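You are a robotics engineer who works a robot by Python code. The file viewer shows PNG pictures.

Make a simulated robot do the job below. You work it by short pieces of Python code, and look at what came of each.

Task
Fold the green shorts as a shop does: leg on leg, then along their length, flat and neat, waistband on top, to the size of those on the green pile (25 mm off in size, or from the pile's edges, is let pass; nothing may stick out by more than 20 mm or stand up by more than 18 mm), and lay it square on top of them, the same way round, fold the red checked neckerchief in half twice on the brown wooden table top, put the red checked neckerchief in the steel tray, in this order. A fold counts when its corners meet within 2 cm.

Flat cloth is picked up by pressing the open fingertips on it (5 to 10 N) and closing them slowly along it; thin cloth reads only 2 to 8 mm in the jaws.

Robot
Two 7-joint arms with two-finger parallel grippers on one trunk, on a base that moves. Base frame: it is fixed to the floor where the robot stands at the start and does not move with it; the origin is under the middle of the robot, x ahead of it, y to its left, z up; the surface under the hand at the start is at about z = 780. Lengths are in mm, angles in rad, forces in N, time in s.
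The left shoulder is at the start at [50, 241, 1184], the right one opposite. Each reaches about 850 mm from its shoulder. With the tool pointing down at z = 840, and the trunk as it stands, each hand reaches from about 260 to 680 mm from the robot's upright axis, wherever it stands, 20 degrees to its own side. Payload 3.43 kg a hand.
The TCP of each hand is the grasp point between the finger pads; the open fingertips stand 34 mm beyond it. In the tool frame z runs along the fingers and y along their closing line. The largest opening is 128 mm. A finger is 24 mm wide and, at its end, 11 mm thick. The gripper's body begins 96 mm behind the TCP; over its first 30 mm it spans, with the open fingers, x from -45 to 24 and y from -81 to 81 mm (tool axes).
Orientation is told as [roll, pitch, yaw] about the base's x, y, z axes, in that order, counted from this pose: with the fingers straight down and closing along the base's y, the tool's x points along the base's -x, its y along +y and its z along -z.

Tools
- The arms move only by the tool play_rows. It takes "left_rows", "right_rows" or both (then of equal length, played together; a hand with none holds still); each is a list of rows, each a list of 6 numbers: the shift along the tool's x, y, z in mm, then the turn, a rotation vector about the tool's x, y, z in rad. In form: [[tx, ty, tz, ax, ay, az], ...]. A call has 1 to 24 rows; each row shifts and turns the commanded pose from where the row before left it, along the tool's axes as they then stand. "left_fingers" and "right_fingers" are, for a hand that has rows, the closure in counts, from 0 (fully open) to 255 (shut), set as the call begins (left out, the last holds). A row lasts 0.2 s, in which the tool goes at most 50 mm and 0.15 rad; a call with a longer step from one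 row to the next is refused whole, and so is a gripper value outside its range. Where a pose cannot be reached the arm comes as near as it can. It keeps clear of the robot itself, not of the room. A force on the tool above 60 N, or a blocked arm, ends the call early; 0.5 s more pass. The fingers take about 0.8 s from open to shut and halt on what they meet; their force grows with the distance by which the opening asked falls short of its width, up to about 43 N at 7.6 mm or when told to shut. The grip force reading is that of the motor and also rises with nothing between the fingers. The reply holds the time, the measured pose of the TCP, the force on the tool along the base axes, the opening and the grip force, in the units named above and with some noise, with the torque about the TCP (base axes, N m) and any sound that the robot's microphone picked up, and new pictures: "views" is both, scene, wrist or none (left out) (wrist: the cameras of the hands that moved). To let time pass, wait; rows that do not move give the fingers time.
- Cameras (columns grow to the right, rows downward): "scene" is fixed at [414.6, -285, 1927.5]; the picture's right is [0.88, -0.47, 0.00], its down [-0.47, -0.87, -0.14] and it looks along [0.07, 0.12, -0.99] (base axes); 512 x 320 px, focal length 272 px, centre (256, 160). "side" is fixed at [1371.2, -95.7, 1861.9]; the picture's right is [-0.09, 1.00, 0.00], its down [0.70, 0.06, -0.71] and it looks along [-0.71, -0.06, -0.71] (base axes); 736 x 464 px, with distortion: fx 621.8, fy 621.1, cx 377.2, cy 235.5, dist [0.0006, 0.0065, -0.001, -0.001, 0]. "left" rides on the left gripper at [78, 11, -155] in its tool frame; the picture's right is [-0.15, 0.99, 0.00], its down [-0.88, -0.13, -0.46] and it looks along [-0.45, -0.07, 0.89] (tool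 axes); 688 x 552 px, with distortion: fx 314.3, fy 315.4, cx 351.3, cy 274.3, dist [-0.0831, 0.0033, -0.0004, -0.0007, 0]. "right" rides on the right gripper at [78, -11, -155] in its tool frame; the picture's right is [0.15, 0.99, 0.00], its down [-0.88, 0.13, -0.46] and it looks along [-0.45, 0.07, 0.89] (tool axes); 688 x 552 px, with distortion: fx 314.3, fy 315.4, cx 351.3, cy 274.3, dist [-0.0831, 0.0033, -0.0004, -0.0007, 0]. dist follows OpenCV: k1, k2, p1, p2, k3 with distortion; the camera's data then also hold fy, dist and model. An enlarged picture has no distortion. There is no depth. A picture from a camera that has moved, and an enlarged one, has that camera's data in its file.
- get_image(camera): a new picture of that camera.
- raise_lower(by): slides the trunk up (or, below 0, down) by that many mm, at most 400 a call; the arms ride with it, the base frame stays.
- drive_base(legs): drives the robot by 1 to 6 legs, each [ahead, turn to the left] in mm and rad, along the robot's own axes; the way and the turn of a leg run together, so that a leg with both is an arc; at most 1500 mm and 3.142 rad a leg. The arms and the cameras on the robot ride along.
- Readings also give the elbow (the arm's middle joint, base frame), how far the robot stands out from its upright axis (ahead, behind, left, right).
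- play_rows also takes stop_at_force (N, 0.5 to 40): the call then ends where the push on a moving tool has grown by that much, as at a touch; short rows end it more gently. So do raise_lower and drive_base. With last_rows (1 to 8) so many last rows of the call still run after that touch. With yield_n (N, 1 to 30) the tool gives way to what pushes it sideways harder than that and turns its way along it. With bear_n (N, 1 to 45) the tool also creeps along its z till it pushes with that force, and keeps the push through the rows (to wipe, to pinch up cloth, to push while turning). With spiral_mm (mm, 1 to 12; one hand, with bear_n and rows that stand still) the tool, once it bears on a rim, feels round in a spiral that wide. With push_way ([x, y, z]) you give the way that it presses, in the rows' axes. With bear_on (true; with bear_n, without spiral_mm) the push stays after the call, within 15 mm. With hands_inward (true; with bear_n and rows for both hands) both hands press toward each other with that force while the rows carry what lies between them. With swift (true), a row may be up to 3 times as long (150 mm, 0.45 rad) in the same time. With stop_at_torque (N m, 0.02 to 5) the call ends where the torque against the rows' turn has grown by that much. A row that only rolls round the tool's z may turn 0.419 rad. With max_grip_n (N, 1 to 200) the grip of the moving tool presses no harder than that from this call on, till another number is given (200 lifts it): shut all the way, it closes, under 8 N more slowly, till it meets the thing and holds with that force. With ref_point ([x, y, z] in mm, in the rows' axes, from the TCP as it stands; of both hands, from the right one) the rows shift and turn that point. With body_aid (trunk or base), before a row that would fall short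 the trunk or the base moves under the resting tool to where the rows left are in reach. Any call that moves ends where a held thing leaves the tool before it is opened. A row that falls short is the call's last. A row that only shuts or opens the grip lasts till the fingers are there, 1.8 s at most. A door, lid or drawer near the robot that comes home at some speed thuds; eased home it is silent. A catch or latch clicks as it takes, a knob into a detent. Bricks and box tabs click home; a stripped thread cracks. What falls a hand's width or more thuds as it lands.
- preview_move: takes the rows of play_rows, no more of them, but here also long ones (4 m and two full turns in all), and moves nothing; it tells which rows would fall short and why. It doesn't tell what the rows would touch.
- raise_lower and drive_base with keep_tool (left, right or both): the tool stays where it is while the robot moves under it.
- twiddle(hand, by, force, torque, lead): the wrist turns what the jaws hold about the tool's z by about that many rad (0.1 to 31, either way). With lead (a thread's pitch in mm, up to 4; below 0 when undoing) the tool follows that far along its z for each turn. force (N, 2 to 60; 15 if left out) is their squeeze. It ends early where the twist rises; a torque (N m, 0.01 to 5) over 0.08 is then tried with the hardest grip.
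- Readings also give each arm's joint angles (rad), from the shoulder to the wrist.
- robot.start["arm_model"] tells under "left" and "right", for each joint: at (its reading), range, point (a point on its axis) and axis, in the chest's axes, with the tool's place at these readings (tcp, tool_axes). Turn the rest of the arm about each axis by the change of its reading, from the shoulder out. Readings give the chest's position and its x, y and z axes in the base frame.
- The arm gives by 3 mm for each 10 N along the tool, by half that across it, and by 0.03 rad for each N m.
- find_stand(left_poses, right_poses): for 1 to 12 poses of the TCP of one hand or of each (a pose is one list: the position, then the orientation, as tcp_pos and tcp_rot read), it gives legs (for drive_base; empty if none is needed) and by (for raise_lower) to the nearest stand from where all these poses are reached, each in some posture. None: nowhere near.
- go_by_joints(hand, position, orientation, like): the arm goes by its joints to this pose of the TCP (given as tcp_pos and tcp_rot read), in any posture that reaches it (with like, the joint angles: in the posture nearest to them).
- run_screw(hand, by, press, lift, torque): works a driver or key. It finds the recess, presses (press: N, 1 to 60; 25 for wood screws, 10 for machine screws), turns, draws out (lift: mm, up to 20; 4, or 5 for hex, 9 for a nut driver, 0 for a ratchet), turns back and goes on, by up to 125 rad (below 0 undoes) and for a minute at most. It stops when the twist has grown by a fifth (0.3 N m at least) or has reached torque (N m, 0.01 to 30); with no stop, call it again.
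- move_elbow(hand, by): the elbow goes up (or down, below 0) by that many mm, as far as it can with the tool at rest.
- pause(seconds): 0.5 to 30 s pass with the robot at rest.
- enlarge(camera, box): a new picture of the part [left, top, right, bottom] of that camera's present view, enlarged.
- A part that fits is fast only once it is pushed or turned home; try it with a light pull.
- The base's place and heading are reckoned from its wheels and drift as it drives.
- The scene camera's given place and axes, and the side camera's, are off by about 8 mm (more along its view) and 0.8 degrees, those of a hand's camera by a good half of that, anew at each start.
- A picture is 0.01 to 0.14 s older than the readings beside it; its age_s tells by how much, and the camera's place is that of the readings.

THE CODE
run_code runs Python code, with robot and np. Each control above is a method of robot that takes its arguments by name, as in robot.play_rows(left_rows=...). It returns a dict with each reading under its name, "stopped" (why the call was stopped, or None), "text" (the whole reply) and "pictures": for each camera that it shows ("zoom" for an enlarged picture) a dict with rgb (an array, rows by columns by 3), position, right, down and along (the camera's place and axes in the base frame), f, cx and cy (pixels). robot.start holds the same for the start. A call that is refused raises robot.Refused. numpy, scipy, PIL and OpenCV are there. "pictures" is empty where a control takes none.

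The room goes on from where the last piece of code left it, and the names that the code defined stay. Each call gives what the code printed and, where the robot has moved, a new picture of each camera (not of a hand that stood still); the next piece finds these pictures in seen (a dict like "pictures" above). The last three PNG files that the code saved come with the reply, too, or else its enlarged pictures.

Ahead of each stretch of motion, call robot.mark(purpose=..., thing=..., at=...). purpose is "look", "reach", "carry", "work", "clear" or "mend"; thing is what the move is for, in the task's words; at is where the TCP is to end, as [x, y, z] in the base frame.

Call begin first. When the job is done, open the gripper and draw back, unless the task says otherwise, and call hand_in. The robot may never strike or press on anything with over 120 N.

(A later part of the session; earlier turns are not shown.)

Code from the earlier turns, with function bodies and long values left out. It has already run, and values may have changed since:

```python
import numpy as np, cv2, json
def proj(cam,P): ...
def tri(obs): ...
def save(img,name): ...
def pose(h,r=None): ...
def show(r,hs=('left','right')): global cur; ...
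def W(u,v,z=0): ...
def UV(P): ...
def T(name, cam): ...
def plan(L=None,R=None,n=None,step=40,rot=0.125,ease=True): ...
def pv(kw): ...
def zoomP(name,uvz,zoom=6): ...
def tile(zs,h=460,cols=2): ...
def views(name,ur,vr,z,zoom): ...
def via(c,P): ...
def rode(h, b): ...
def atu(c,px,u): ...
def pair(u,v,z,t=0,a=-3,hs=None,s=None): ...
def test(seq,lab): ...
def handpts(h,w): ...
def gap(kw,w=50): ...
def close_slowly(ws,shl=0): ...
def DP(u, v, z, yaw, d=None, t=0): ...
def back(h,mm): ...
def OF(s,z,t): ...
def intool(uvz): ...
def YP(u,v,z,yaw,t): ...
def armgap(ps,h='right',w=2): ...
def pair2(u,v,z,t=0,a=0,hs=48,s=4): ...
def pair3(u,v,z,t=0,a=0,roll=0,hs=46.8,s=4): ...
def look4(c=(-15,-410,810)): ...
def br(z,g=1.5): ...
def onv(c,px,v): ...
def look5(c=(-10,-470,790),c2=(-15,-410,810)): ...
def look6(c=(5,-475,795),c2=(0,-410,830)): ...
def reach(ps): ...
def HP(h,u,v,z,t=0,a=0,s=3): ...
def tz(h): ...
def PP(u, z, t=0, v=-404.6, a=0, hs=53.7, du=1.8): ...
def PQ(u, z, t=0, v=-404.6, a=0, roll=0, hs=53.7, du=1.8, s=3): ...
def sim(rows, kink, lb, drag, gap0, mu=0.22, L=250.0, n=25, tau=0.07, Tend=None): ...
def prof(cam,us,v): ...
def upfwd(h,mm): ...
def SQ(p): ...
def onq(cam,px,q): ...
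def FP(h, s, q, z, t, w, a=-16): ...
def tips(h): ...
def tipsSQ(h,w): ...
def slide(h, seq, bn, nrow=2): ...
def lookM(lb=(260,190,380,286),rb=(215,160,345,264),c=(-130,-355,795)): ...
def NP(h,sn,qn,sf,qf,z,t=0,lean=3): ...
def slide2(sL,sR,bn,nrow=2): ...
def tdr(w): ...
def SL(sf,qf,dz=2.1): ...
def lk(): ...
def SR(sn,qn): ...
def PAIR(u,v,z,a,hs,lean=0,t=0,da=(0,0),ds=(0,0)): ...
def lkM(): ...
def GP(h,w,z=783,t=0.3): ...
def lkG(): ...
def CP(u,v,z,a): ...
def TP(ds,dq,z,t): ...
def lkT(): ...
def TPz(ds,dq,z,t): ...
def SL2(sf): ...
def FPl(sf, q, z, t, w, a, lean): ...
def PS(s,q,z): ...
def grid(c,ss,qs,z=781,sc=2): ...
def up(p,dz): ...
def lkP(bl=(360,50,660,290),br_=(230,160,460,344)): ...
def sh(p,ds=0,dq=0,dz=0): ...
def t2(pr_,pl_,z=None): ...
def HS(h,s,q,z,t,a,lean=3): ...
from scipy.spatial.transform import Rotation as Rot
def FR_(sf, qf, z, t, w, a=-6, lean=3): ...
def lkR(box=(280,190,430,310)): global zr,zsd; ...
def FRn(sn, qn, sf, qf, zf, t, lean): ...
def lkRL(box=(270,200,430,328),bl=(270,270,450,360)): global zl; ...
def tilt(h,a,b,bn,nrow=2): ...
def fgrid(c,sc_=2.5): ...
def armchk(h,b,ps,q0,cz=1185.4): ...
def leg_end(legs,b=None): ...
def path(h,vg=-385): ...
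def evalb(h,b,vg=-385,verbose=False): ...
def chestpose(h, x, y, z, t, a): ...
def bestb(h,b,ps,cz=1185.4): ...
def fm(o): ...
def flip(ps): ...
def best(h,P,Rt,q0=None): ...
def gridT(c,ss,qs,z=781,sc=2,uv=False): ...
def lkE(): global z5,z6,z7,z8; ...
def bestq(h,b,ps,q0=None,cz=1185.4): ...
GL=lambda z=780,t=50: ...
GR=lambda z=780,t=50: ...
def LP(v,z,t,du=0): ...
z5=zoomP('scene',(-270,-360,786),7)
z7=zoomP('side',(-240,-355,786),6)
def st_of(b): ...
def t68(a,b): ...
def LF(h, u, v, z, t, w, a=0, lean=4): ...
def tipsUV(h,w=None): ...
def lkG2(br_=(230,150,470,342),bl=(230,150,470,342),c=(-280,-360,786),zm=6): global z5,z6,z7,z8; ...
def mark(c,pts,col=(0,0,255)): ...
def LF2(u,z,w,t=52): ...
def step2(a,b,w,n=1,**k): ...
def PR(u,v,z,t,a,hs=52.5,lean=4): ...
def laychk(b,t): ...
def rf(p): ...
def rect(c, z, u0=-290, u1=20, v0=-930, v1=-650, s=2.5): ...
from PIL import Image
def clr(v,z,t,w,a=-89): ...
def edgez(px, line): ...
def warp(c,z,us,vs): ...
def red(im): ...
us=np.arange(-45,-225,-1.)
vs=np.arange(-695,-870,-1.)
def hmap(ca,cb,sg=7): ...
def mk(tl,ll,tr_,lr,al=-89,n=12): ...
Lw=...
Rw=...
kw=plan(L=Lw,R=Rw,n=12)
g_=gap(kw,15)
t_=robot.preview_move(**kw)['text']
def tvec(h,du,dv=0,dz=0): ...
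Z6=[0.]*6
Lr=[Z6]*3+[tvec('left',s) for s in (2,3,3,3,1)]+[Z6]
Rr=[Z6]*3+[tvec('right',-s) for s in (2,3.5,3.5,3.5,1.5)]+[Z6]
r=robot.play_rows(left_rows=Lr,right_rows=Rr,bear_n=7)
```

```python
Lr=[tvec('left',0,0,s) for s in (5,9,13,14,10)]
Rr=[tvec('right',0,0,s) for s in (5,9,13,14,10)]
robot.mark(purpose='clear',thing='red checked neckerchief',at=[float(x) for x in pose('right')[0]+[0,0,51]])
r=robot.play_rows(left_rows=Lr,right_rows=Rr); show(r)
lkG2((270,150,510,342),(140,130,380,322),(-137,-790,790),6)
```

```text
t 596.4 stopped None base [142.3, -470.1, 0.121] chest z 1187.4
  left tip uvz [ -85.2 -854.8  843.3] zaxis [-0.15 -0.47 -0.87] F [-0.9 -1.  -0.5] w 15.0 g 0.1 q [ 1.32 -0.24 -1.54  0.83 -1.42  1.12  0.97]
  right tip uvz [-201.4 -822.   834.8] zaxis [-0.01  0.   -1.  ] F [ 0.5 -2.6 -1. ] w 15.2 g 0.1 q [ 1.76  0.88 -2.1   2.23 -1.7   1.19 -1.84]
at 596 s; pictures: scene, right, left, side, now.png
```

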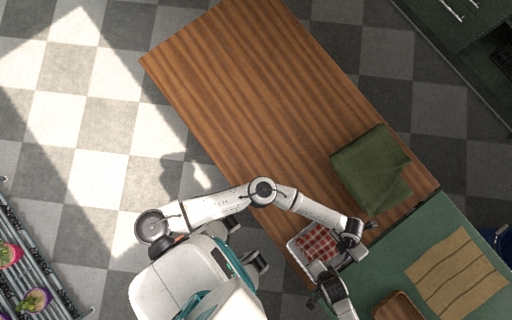

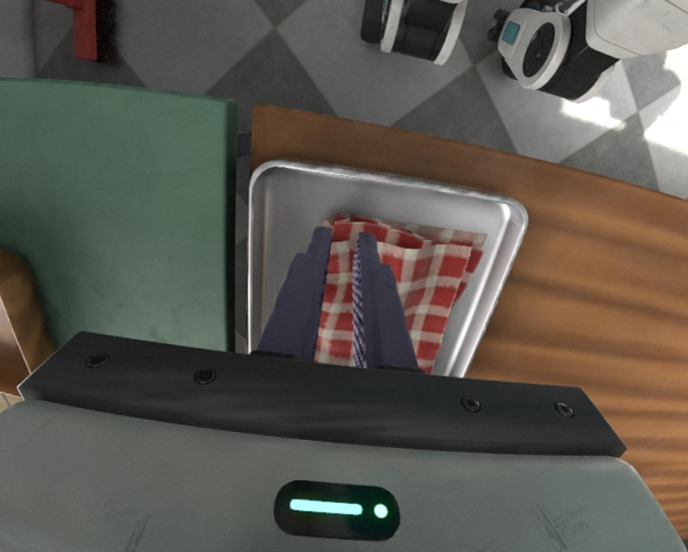

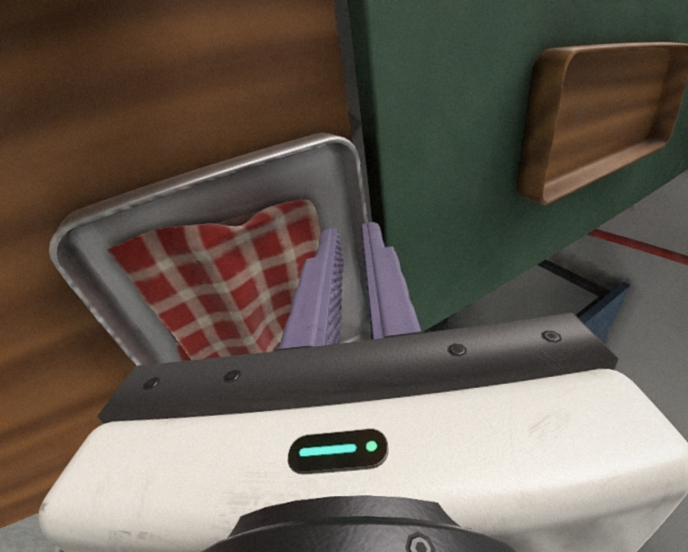

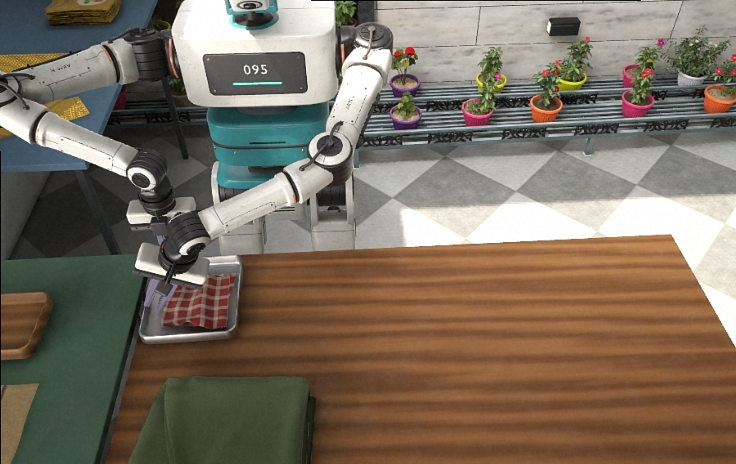

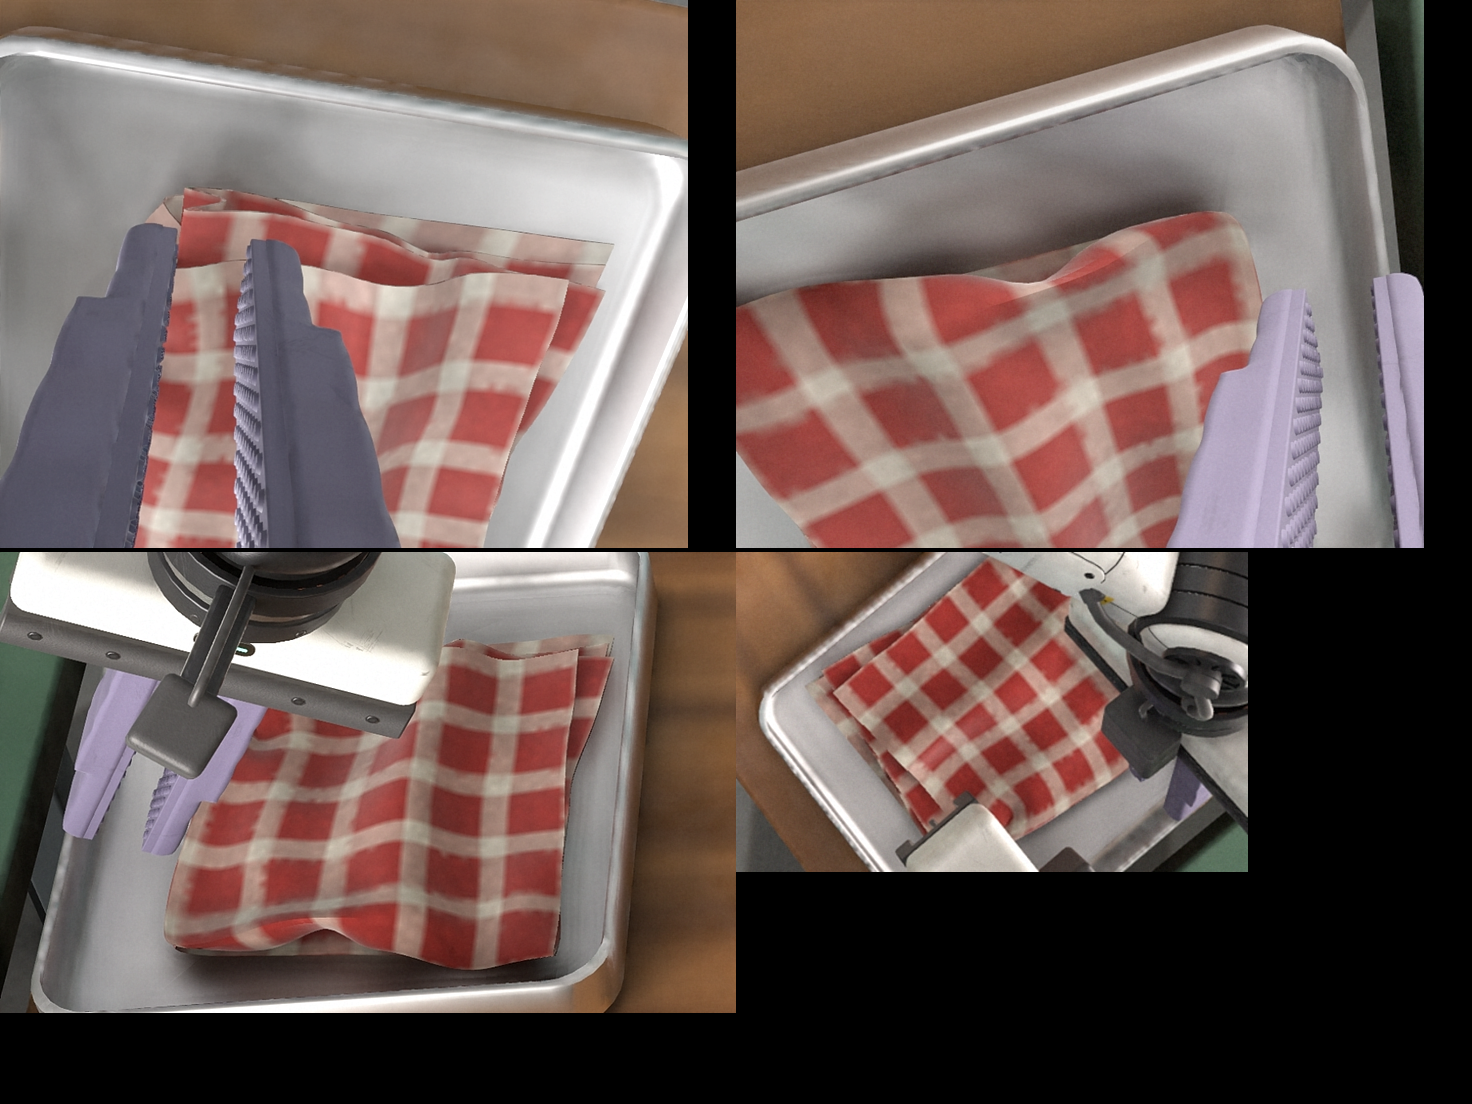

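```python
s1=zoomP('side',(-205,-718,785),20); c1=zoomP('scene',(-205,-718,785),20)
pr=proj(T('right',seen['right']),(-205,-718,785)); print(pr)
r1=T('right',robot.enlarge(camera='right',box=[int(pr[0]-45),int(pr[1]-36),int(pr[0]+45),int(pr[1]+36)])['pictures']['zoom'])
pl=proj(T('left',seen['left']),(-62,-718,788))
l1=T('left',robot.enlarge(camera='left',box=[int(pl[0]-45),int(pl[1]-36),int(pl[0]+45),int(pl[1]+36)])['pictures']['zoom'])
save(tile([br(r1,1.3),br(l1,1.3),s1,c1]),'now.png')
zR=T('right',robot.enlarge(camera='right',box=[280,180,530,380])['pictures']['zoom']); zL=T('left',robot.enlarge(camera='left',box=[90,170,350,378])['pictures']['zoom'])
for nm,(ca,cb) in {'right-side':(zR,z7),'left-side':(zL,z7),'right-scene':(zR,z5),'side-scene':(z7,z5)}.items():
    Hh,Qq=hmap(ca,cb); print(nm); print('     ',' '.join('%4d'%v for v in vs[20::12]))
    for i in range(15,len(us),12): print('%5d'%us[i],' '.join(('%4d'%(Hh[i,j]-780) if Qq[i,j]>0.85 else '   .') for j in range(20,len(vs),12)))
```

```text
[472.46 240.58]
right-side
      -715 -727 -739 -751 -763 -775 -787 -799 -811 -823 -835 -847 -859
  -60    .    .    .    .    .    .    .    .    .    .    .    .    .
  -72    .    .    .    .    .    .    .    .    .    .    .    .    .
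  -84   11    .    .    .    .    .    .    .    .    .    .    .    .
  -96   11    .    .    .    .    .    .    .    .    .    .    .    .
 -108   10    9    .    .    .    .    .    .    .    .    .    .    .
 -120   10    9    .    .    .    .    .    .    .    .    .    .    .
 -132   10    9    .    .    .    .    .    .    .    .    .    .    .
 -144    9    .    .    .    .    .    .    .    .    .    .    .    .
 -156    .    .    .    .    .    .    .    .    .    .    .    .    .
 -168    .    .    .    .    .    .    .    .    .    .    .    .    .
 -180    .    .    .    .    .    .    .    .    .    .    .    .    .
 -192    .    .    .    .    .    .    .    .    .    .    .    .    .
 -204    .    .    .    .    .    .    .    .    .    .    .    .    .
 -216    .    .    .    .    .    .    .    .    .    .    .    .    .
left-side
      -715 -727 -739 -751 -763 -775 -787 -799 -811 -823 -835 -847 -859
  -60   11   11    9    8    .   20   13    .   14   12   12   10   10
  -72   11   11   11   12   21   22   22    .   18   14   12   12   10
  -84   10   10   11   11   21   22   22   21   19   19   14   12   11
  -96   11   10   10   11   22   23   21   19   18   18   15   12   11
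 -108   10    9    9   10   22   23   21   18   16   18   13   11   -1
 -120    9    9    9   10   25   25   21   19   18   23    .    .    .
 -132    9    9    9   11   24   25   20   17   17   16    .    .    .
 -144    9   11   10   12   23   24   18   15   17    .    .    .    .
 -156    8   11   11   13   22    .    .    .    .    .    .    .    .
 -168    .    .    .    .    .    .    .    .    .    .    .    .    .
 -180    .    .    .    .    .    .    .    .    .    .    .    .    .
 -192    .    .    .    .    .    .    .    .    .    .    .    .    .
 -204    .    .    .    .    .    .    .    .    .    .    .    .    .
 -216    .    .    .    .    .    .    .    .    .    .    .    .    .
right-scene
      -715 -727 -739 -751 -763 -775 -787 -799 -811 -823 -835 -847 -859
  -60    .    .    .    .    .    .    .    .    .    .    .    .    .
  -72    .    .    .    .    .    .    .   21   20    .    .    .    .
  -84   10    .    .    .    .    .    .   21   20    .    .    .    .
  -96   12   12    .    .    .    .    .   20   19    .    .    .    .
 -108   11   11   11    .    .    .    .    .   19   20    .    .    .
 -120   11   11   10   12    .    .    .    .   19   21    .    .    .
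 -132   11   11   11   12    .    .    .    .   18   20    .    .    .
 -144   11   11   11    .    .    .    .    .    .   21    .    .    .
 -156   11   12   12    .    .    .    .    .   18   18    .    .    .
 -168   11   12   12    .    .    .    .    .    .    .    .    .    .
 -180   11   12   11    .    .    .    .    .    .    .    .    .    .
 -192   12   13   12    .    .    .    .    .    .    .    .    .    .
 -204   12   12   12    .    .    .   12   13    .    .    .    .    .
 -216   10   11   10   11   14   13   12   12    .    .    .    .    .
side-scene
      -715 -727 -739 -751 -763 -775 -787 -799 -811 -823 -835 -847 -859
  -60    .    .    .    .    .    .    .    .    .    .    .    .    .
  -72    .    .    .    .    .    .    .    .    .    .    .    .    .
  -84    .    .    .    .    .    .    .    .    .    .    .    .    .
  -96    9    9    9    9    .   22   21   17   17    .    .    .    .
 -108    8    8    8    9    .   22   21   16   16   17    .   13   13
 -120    8    8    7    9    .   23   21   15   15   17   16   14    .
 -132    8    8    8   10    .    .    .    .   14   17   16    .    .
 -144    8    8    8   10    .    .    .    .    .   16   16    .    .
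 -156    8    8    8   12    .    .    .    .    .    .    .    .    .
 -168    8    8    8    .    .    .    .    .    .    .    .   13    .
 -180    7    8    8   12    .    .    .    .    .    .   17    .    .
 -192    7    .    8    .    .    .    .    .    .    .    .    .    .
 -204    6    .    .    .    .    .    .    .    .    .    .    .    .
 -216    6    .    .    .    .    .    .    .    .    .    .    .    .
at 596 s; pictures: now.png
```

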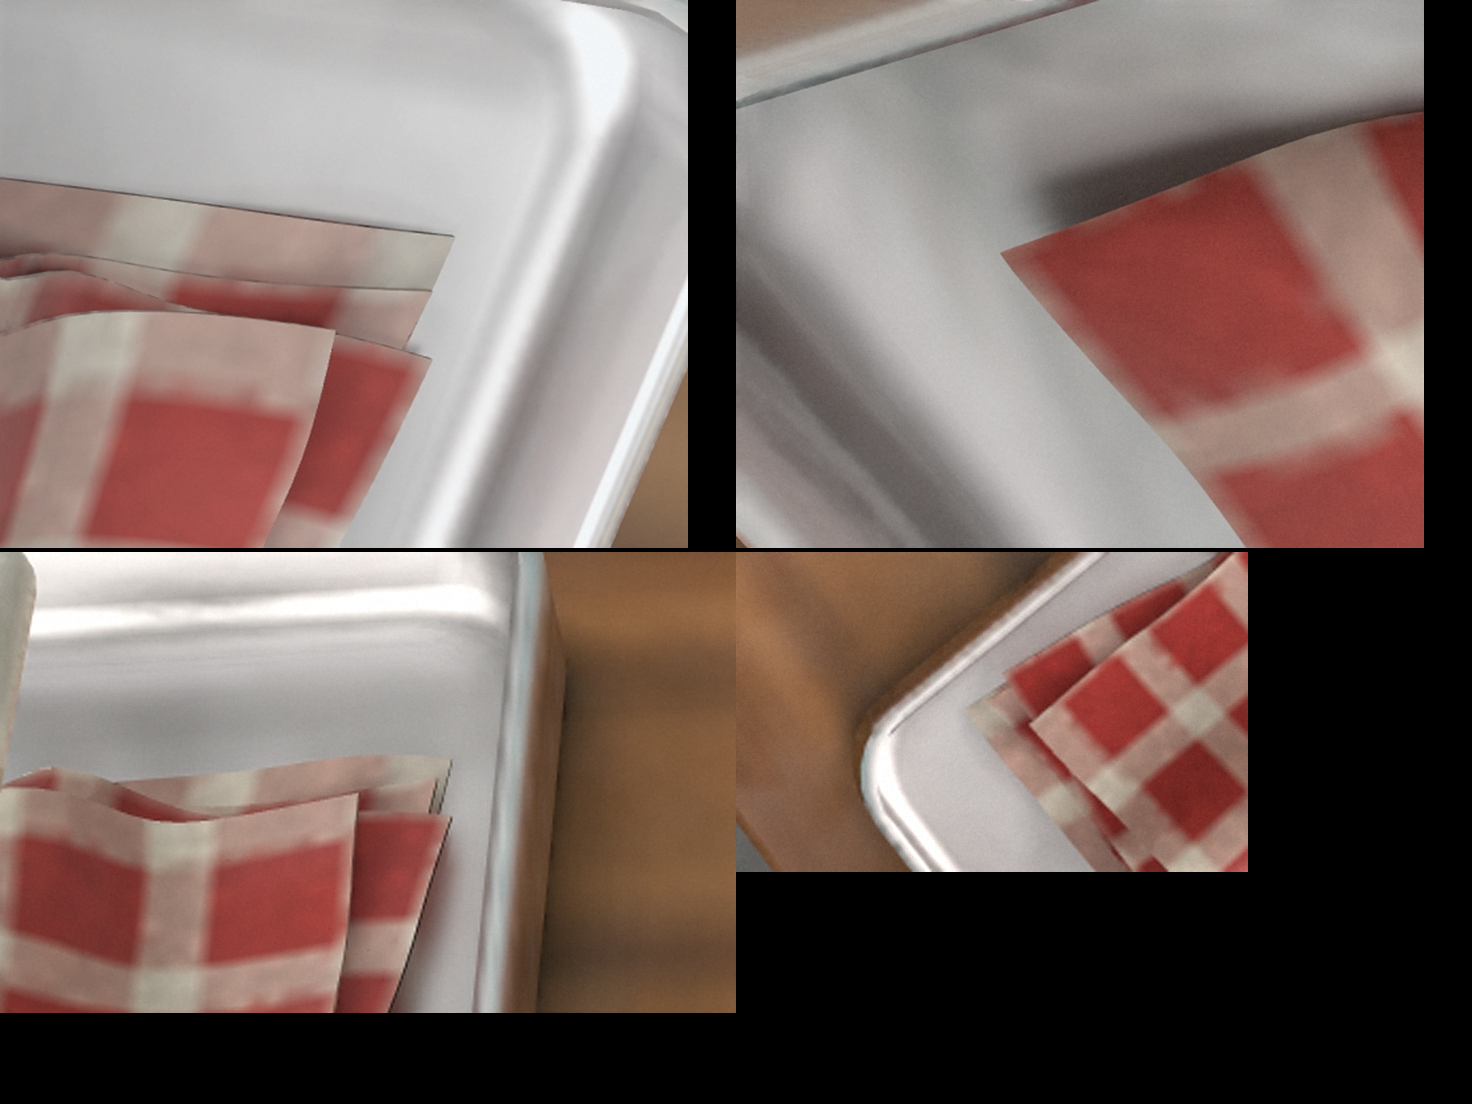

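```python
cs=np.array([tri([(r1,a),(s1,b)]) for a,b in [((335,330),(358,793-552)),((431,358),(451,817-552)),((431,291),(438,779-552)),((454,237),(451,759-552))]])
print(cs.round(1)); print(np.linalg.norm(cs[:,None]-cs[None],axis=-1).round(1))
for p in cs: print(proj(r1,p).round(),(proj(s1,p)+[0,552]).round(),(proj(c1,p)+[736,552]).round())
Image.fromarray(np.hstack([rect(zR,792),rect(zL,792)])).save('now.png')
save(tile([zoomP('side',(-110,-780,795),9),zoomP('scene',(-137,-780,795),9)]),'b.png')
```

```text
[[-201.  -720.3  790.9]
 [-198.5 -707.2  787.5]
 [-206.  -709.9  787.5]
 [-211.7 -708.8  785.5]]
[[ 0.  13.8 12.1 16.6]
 [13.8  0.   8.  13.4]
 [12.1  8.   0.   6.1]
 [16.6 13.4  6.1  0. ]]
[326. 332.] [363. 789.] [1033.  720.]
[422. 360.] [456. 813.] [1007.  669.]
[423. 293.] [443. 776.] [990. 696.]
[444. 239.] [456. 755.] [969. 705.]
at 596 s; pictures: now.png, b.png
```

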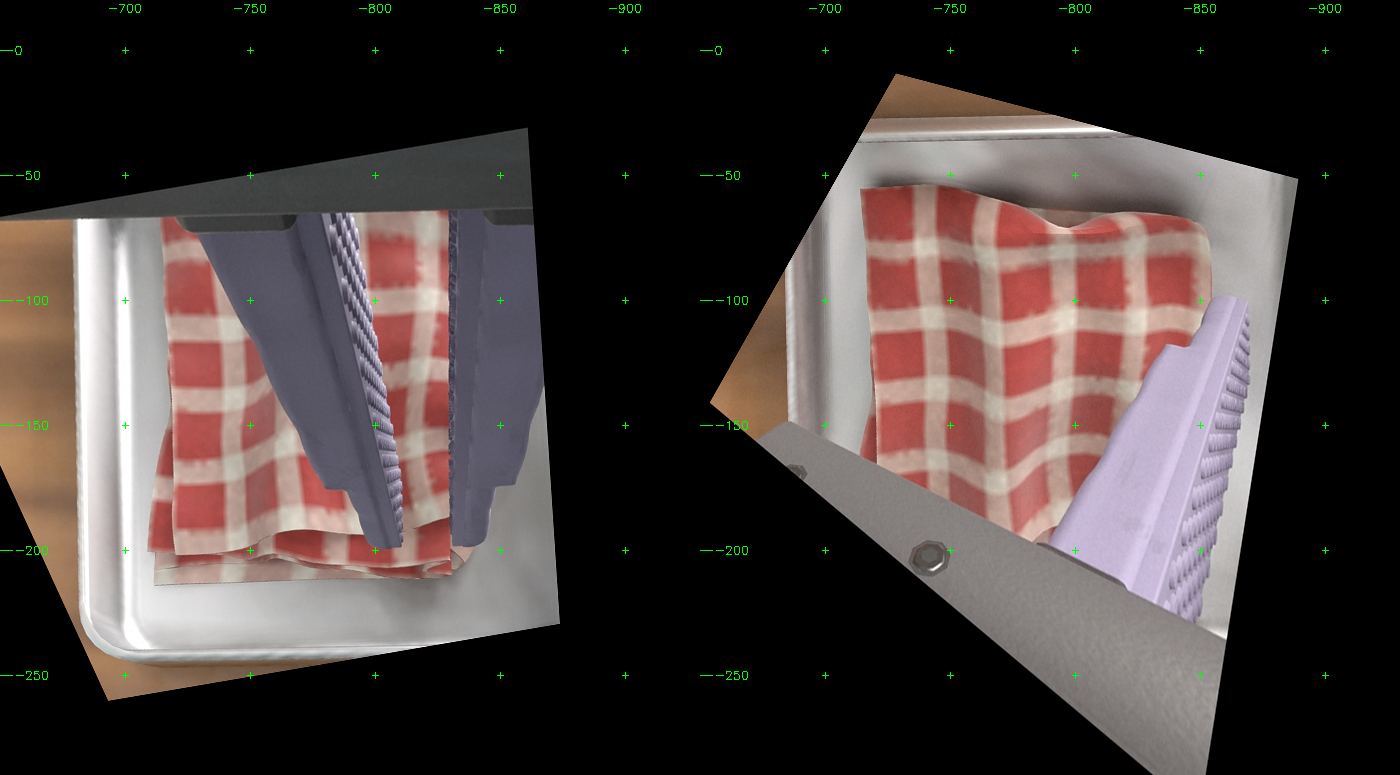

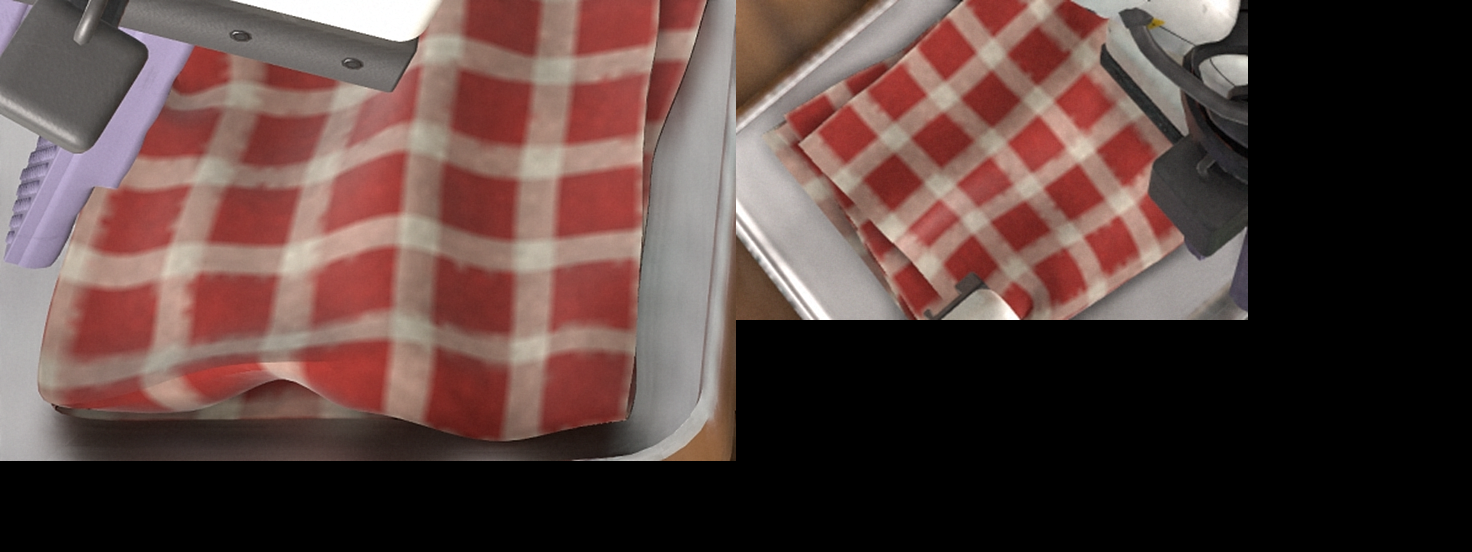

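```python
def pair2(u,v,z,a,hs,tl,ll,tr_,lr,dzl=0):
    n=np.array([-np.sin(np.radians(a)),np.cos(np.radians(a))])
    return HP('left',u+hs*n[0],v+hs*n[1],z+dzl,tl,a,ll),HP('right',u-hs*n[0],v-hs*n[1],z,tr_,a,lr)
def trace(kw,w):
    for h in('left','right'):
        P,R=pose(h); tr=[]
        for row in kw[h+'_rows']:
            row=np.array(row); P=P+R@row[:3]; R=R@Rot.from_rotvec(row[3:]).as_matrix()
            Q_=np.array([UV(x) for x in handpts(h,w)@R.T+P]); tr.append(list(UV(P+34*R[:,2]).round(0))+[Q_[:,2].min().round()])
        print(np.array(tr).T.astype(int))
wps=[pair2(-141,-812,845,-60,54,20,10,0,0,6),pair2(-140,-795,842,-28,49,9,12,0,0,4),pair2(-140,-787.5,826,-2,43.5,0,13,0,0,3),pair2(-140,-787.5,806,1,42.5,0,13,0,0,3),pair2(-140,-787.5,790,1,42.5,0,13,0,0,2.5)]
kw=plan(L=[p[0] for p in wps],R=[p[1] for p in wps],n=20); pv(kw); print(gap(kw,64)); trace(kw,64)
```

```text
preview 20 rows 19.2 0.099 right hand would fall short: row 13, 14, 15, 16, 17, 18, 19 (row 13: joint 7 at its end (1 is at the shoulder); short by 3.0 mm and 0.052 rad; another posture of the arm reaches the last pose; with body_aid the robot looks for a place from which the rows are in reach)
[41. 39. 39. 39. 40. 40. 40. 39. 39. 39. 37. 36. 34. 32. 30. 29. 27. 26. 24. 23.]
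[[ -86  -87  -88  -89  -91  -93  -95  -99 -102 -106 -110 -115 -119 -123 -127 -131 -135 -138 -141 -141]
 [-845 -834 -822 -811 -800 -790 -782 -775 -768 -762 -757 -753 -751 -749 -747 -746 -745 -744 -745 -745]
 [ 845  846  848  849  851  851  851  850  850  849  848  847  845  844  842  839  835  830  812  792]
 [ 823  826  828  830  832  834  835  835  836  836  836  837  837  837  836  834  831  827  809  790]]
[[-200 -199 -197 -195 -193 -190 -187 -183 -179 -175 -170 -166 -161 -157 -153 -149 -145 -142 -139 -139]
 [-825 -828 -831 -834 -837 -838 -839 -839 -839 -839 -839 -839 -838 -837 -835 -834 -832 -831 -830 -830]
 [ 837  839  841  842  844  845  845  845  844  844  843  843  842  840  838  835  832  827  808  790]
 [ 836  838  840  842  844  845  845  845  844  844  843  843  842  840  838  835  832  827  808  790]]
at 596 s; pictures: scene, side
```

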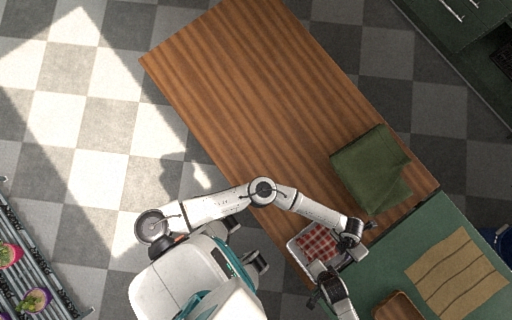

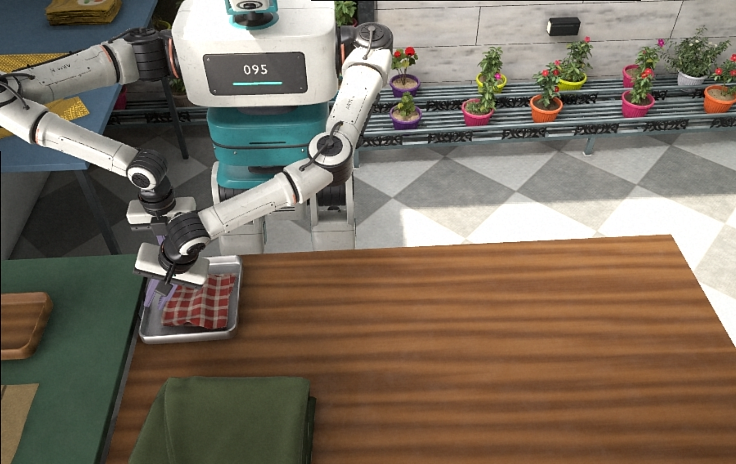

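```python
Lw=[HP('left',-88,-805,846,36,-89,7),HP('left',-108,-762,838,44,-89,3),HP('left',-148,-752,820,45,-89,0),HP('left',-158,-754,803,45,-89,0)]
Rw=[HP('right',-200,-824,834,0,-89,0),HP('right',-190,-826,828,0,-89,0),HP('right',-166,-827,810,0,-89,0),HP('right',-162,-827,791,0,-89,0)]
kw=plan(L=Lw,R=Rw,n=14); pv(kw); print(gap(kw,15)); trace(kw,15)
p=Lw[-1]; Q_=np.array([UV(x) for x in handpts('left',15)@p[1].T+p[0]]); print(Q_[Q_[:,2].argmin()].round(1),'v max below rim',Q_[Q_[:,2]<812][:,1].max().round())
```

```text
preview 14 rows 16.4 0.043 every row is in reach
[42. 40. 42. 49. 41. 36. 39. 29. 22. 23. 26. 29. 28. 27.]
[[ -84  -84  -85  -87  -89  -92  -97 -105 -114 -127 -140 -148 -154 -158]
 [-846 -836 -825 -813 -801 -787 -773 -764 -760 -756 -753 -752 -752 -754]
 [ 844  844  845  846  846  845  842  839  836  831  826  820  812  803]
 [ 833  833  834  834  834  833  830  826  822  818  813  807  799  790]]
[[-199 -196 -192 -188 -184 -179 -174 -170 -167 -165 -164 -163 -162 -162]
 [-824 -825 -826 -826 -827 -827 -827 -827 -827 -827 -827 -827 -827 -827]
 [ 834  832  830  827  824  821  818  815  811  807  803  799  795  791]
 [ 834  832  830  827  824  821  818  815  811  807  803  799  795  791]]
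[-170.2 -741.1  789.9] v max below rim -721.0
at 596 s; pictures: scene, side
```

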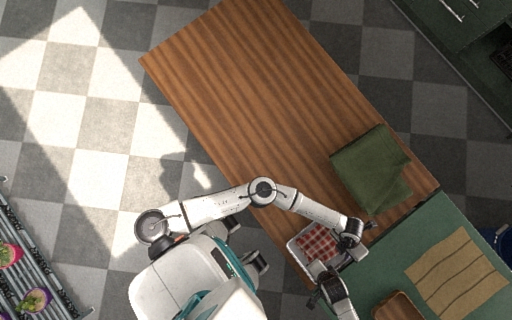

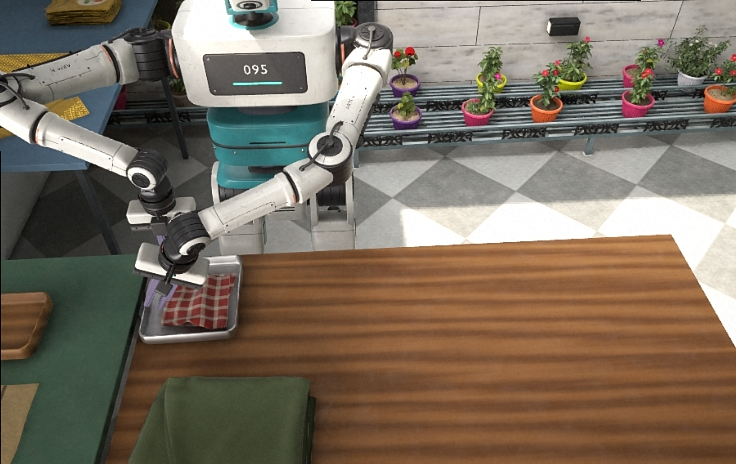

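```python
robot.mark(purpose='reach',thing='red checked neckerchief',at=[float(x) for x in Lw[-1][0]])
r=robot.play_rows(**kw); show(r)
robot.mark(purpose='work',thing='red checked neckerchief',at=[float(x) for x in HP('right',-162,-827,787,0,-89,0)[0]])
r=robot.play_rows(right_rows=[Z6]*3,bear_n=10,bear_on=True); show(r)
lkG2((270,130,550,354),(230,130,510,354),(-137,-790,790),6)
```

```text
t 599.7 stopped None base [142.3, -470.1, 0.121] chest z 1187.5
  left tip uvz [-158.  -753.5  802.8] zaxis [-0.   -0.7  -0.71] F [-1.2 -0.6  2.4] w 15.0 g 0.1 q [ 1.09  0.41 -1.63  1.75 -1.88  0.65  1.32]
  right tip uvz [-161.5 -826.8  790.3] zaxis [ 0.01  0.   -1.  ] F [ 0.3 -2.6  1.4] w 15.2 g 0.1 q [ 1.65  0.81 -2.11  2.04 -1.75  1.11 -1.92]
t 600.5 stopped None base [142.3, -470.1, 0.121] chest z 1187.6
  left tip uvz [-158.5 -753.7  803.5] zaxis [ 0.   -0.7  -0.71] F [-1.2 -0.6  2.6] w 15.0 g 0.0 q [ 1.09  0.4  -1.63  1.75 -1.88  0.65  1.32]
  right tip uvz [-161.2 -826.4  786.1] zaxis [ 0.01  0.   -1.  ] F [ 0.  -2.8  9.1] w 15.2 g 0.0 q [ 1.64  0.81 -2.12  2.03 -1.76  1.1  -1.92]
at 601 s; pictures: scene, right, left, side, now.png
```

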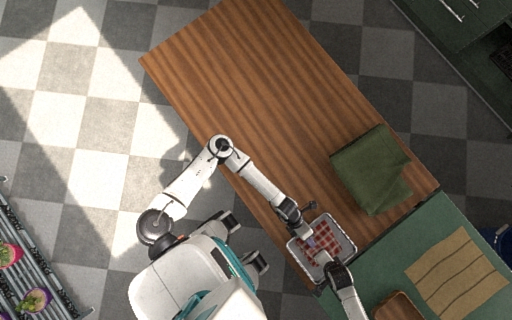

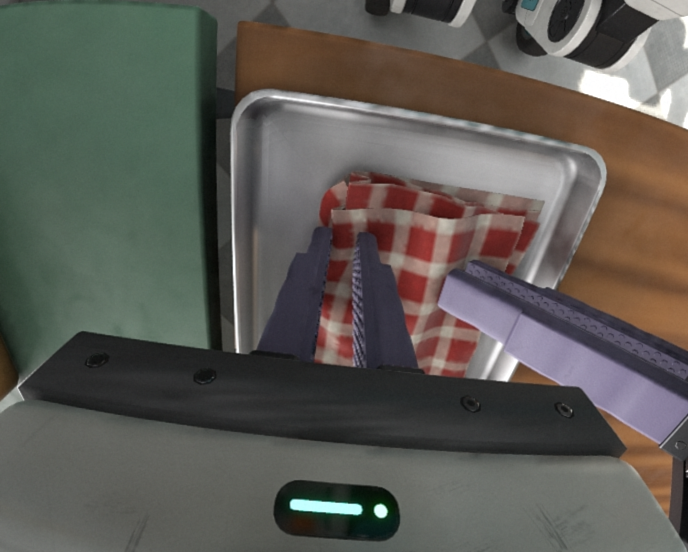

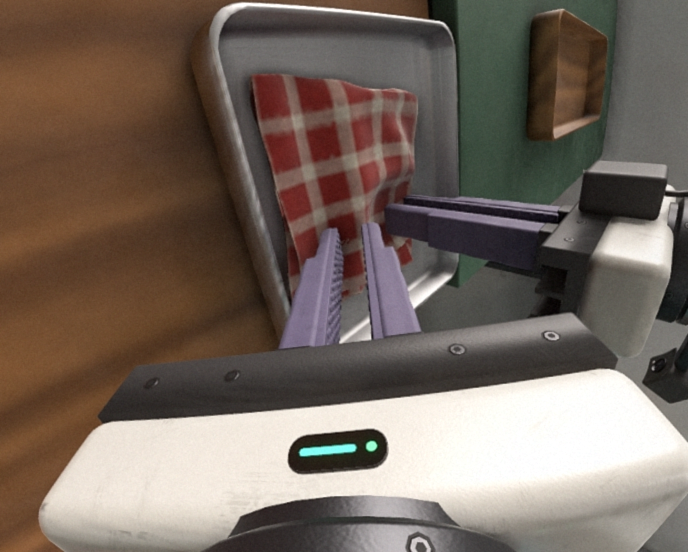

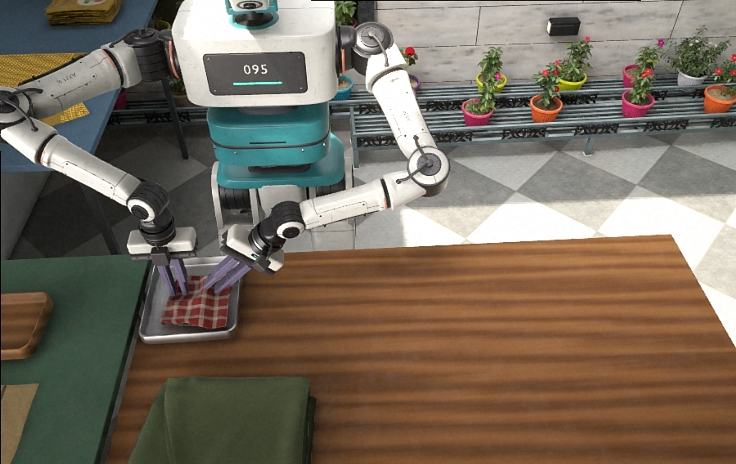

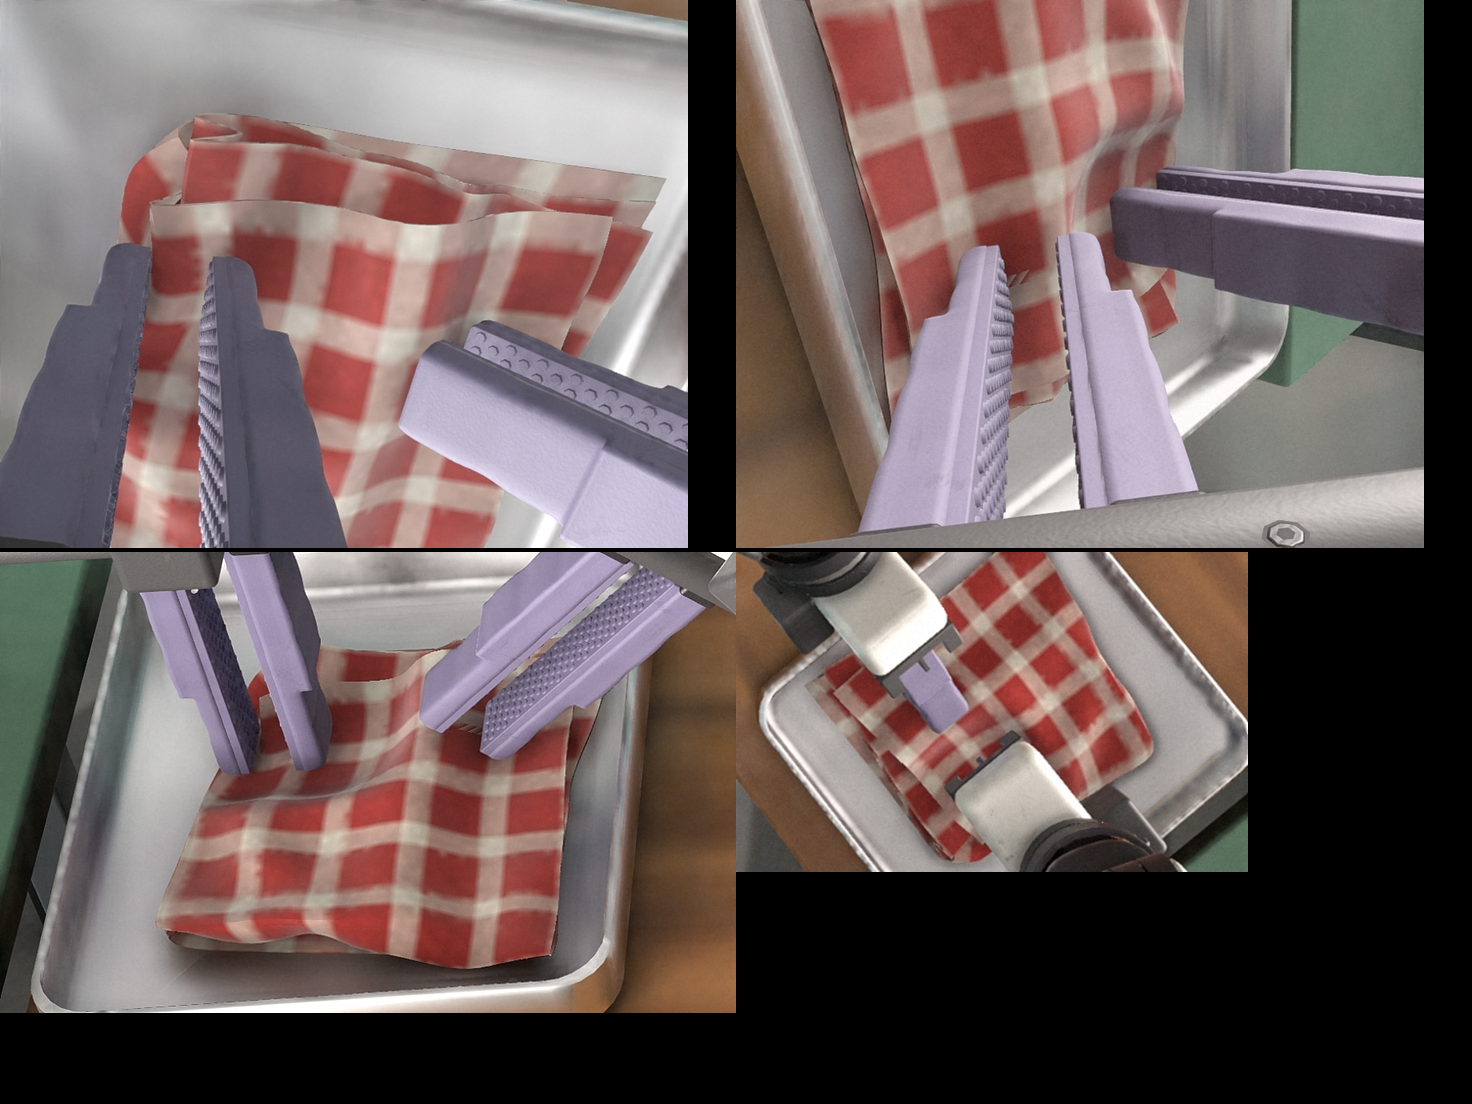

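```python
pw=tvec('left',0,0,-1)[:3]
Lr=[Z6]*3+[tvec('left',-0.35*s,s) for s in (2,3,3,2)]+[Z6]
robot.mark(purpose='work',thing='red checked neckerchief',at=[float(x) for x in HP('left',-161.5,-744,798,45,-89,0)[0]])
r=robot.play_rows(left_rows=Lr,bear_n=7,push_way=[float(x) for x in pw]); show(r)
lkG2((290,130,570,354),(220,50,540,330),(-137,-790,790),6)
pr=proj(T('right',robot.get_image(camera='right')['pictures']['right']),(-205,-714,786))
r1=T('right',robot.enlarge(camera='right',box=[int(pr[0]-45),int(pr[1]-36),int(pr[0]+45),int(pr[1]+36)])['pictures']['zoom']); save(br(r1,1.3),'b.png')
```

```text
t 602.3 stopped None base [142.3, -470.1, 0.121] chest z 1187.5
  left tip uvz [-161.8 -745.3  799.8] zaxis [ 0.   -0.71 -0.7 ] F [-0.3 -4.7  5.6] w 14.4 g 0.0 q [ 1.07  0.43 -1.63  1.77 -1.89  0.63  1.31]
  right tip uvz [-160.9 -825.3  786. ] zaxis [ 0.01  0.01 -1.  ] F [-0.7 -1.6 10.6] w 15.2 g 0.9 q [ 1.64  0.81 -2.11  2.03 -1.76  1.1  -1.92]
Traceback (most recent call last):
  File "code358", line 7, in <module>
    r1=T('right',robot.enlarge(camera='right',box=[int(pr[0]-45),int(pr[1]-36),int(pr[0]+45),int(pr[1]+36)])['pictures']['zoom']); save(br(r1,1.3),'b.png')
                                                                                                                                   ~~~~^^^^^^^^^^^^^^^^^^^^
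  File "code2", line 71, in save
    def save(img,name): Image.fromarray(img).save(name)
                        ~~~~~~~~~~~~~~~^^^^^
AttributeError: 'dict' object has no attribute '__array_interface__'
at 602 s; pictures: scene, left, side, now.png
```

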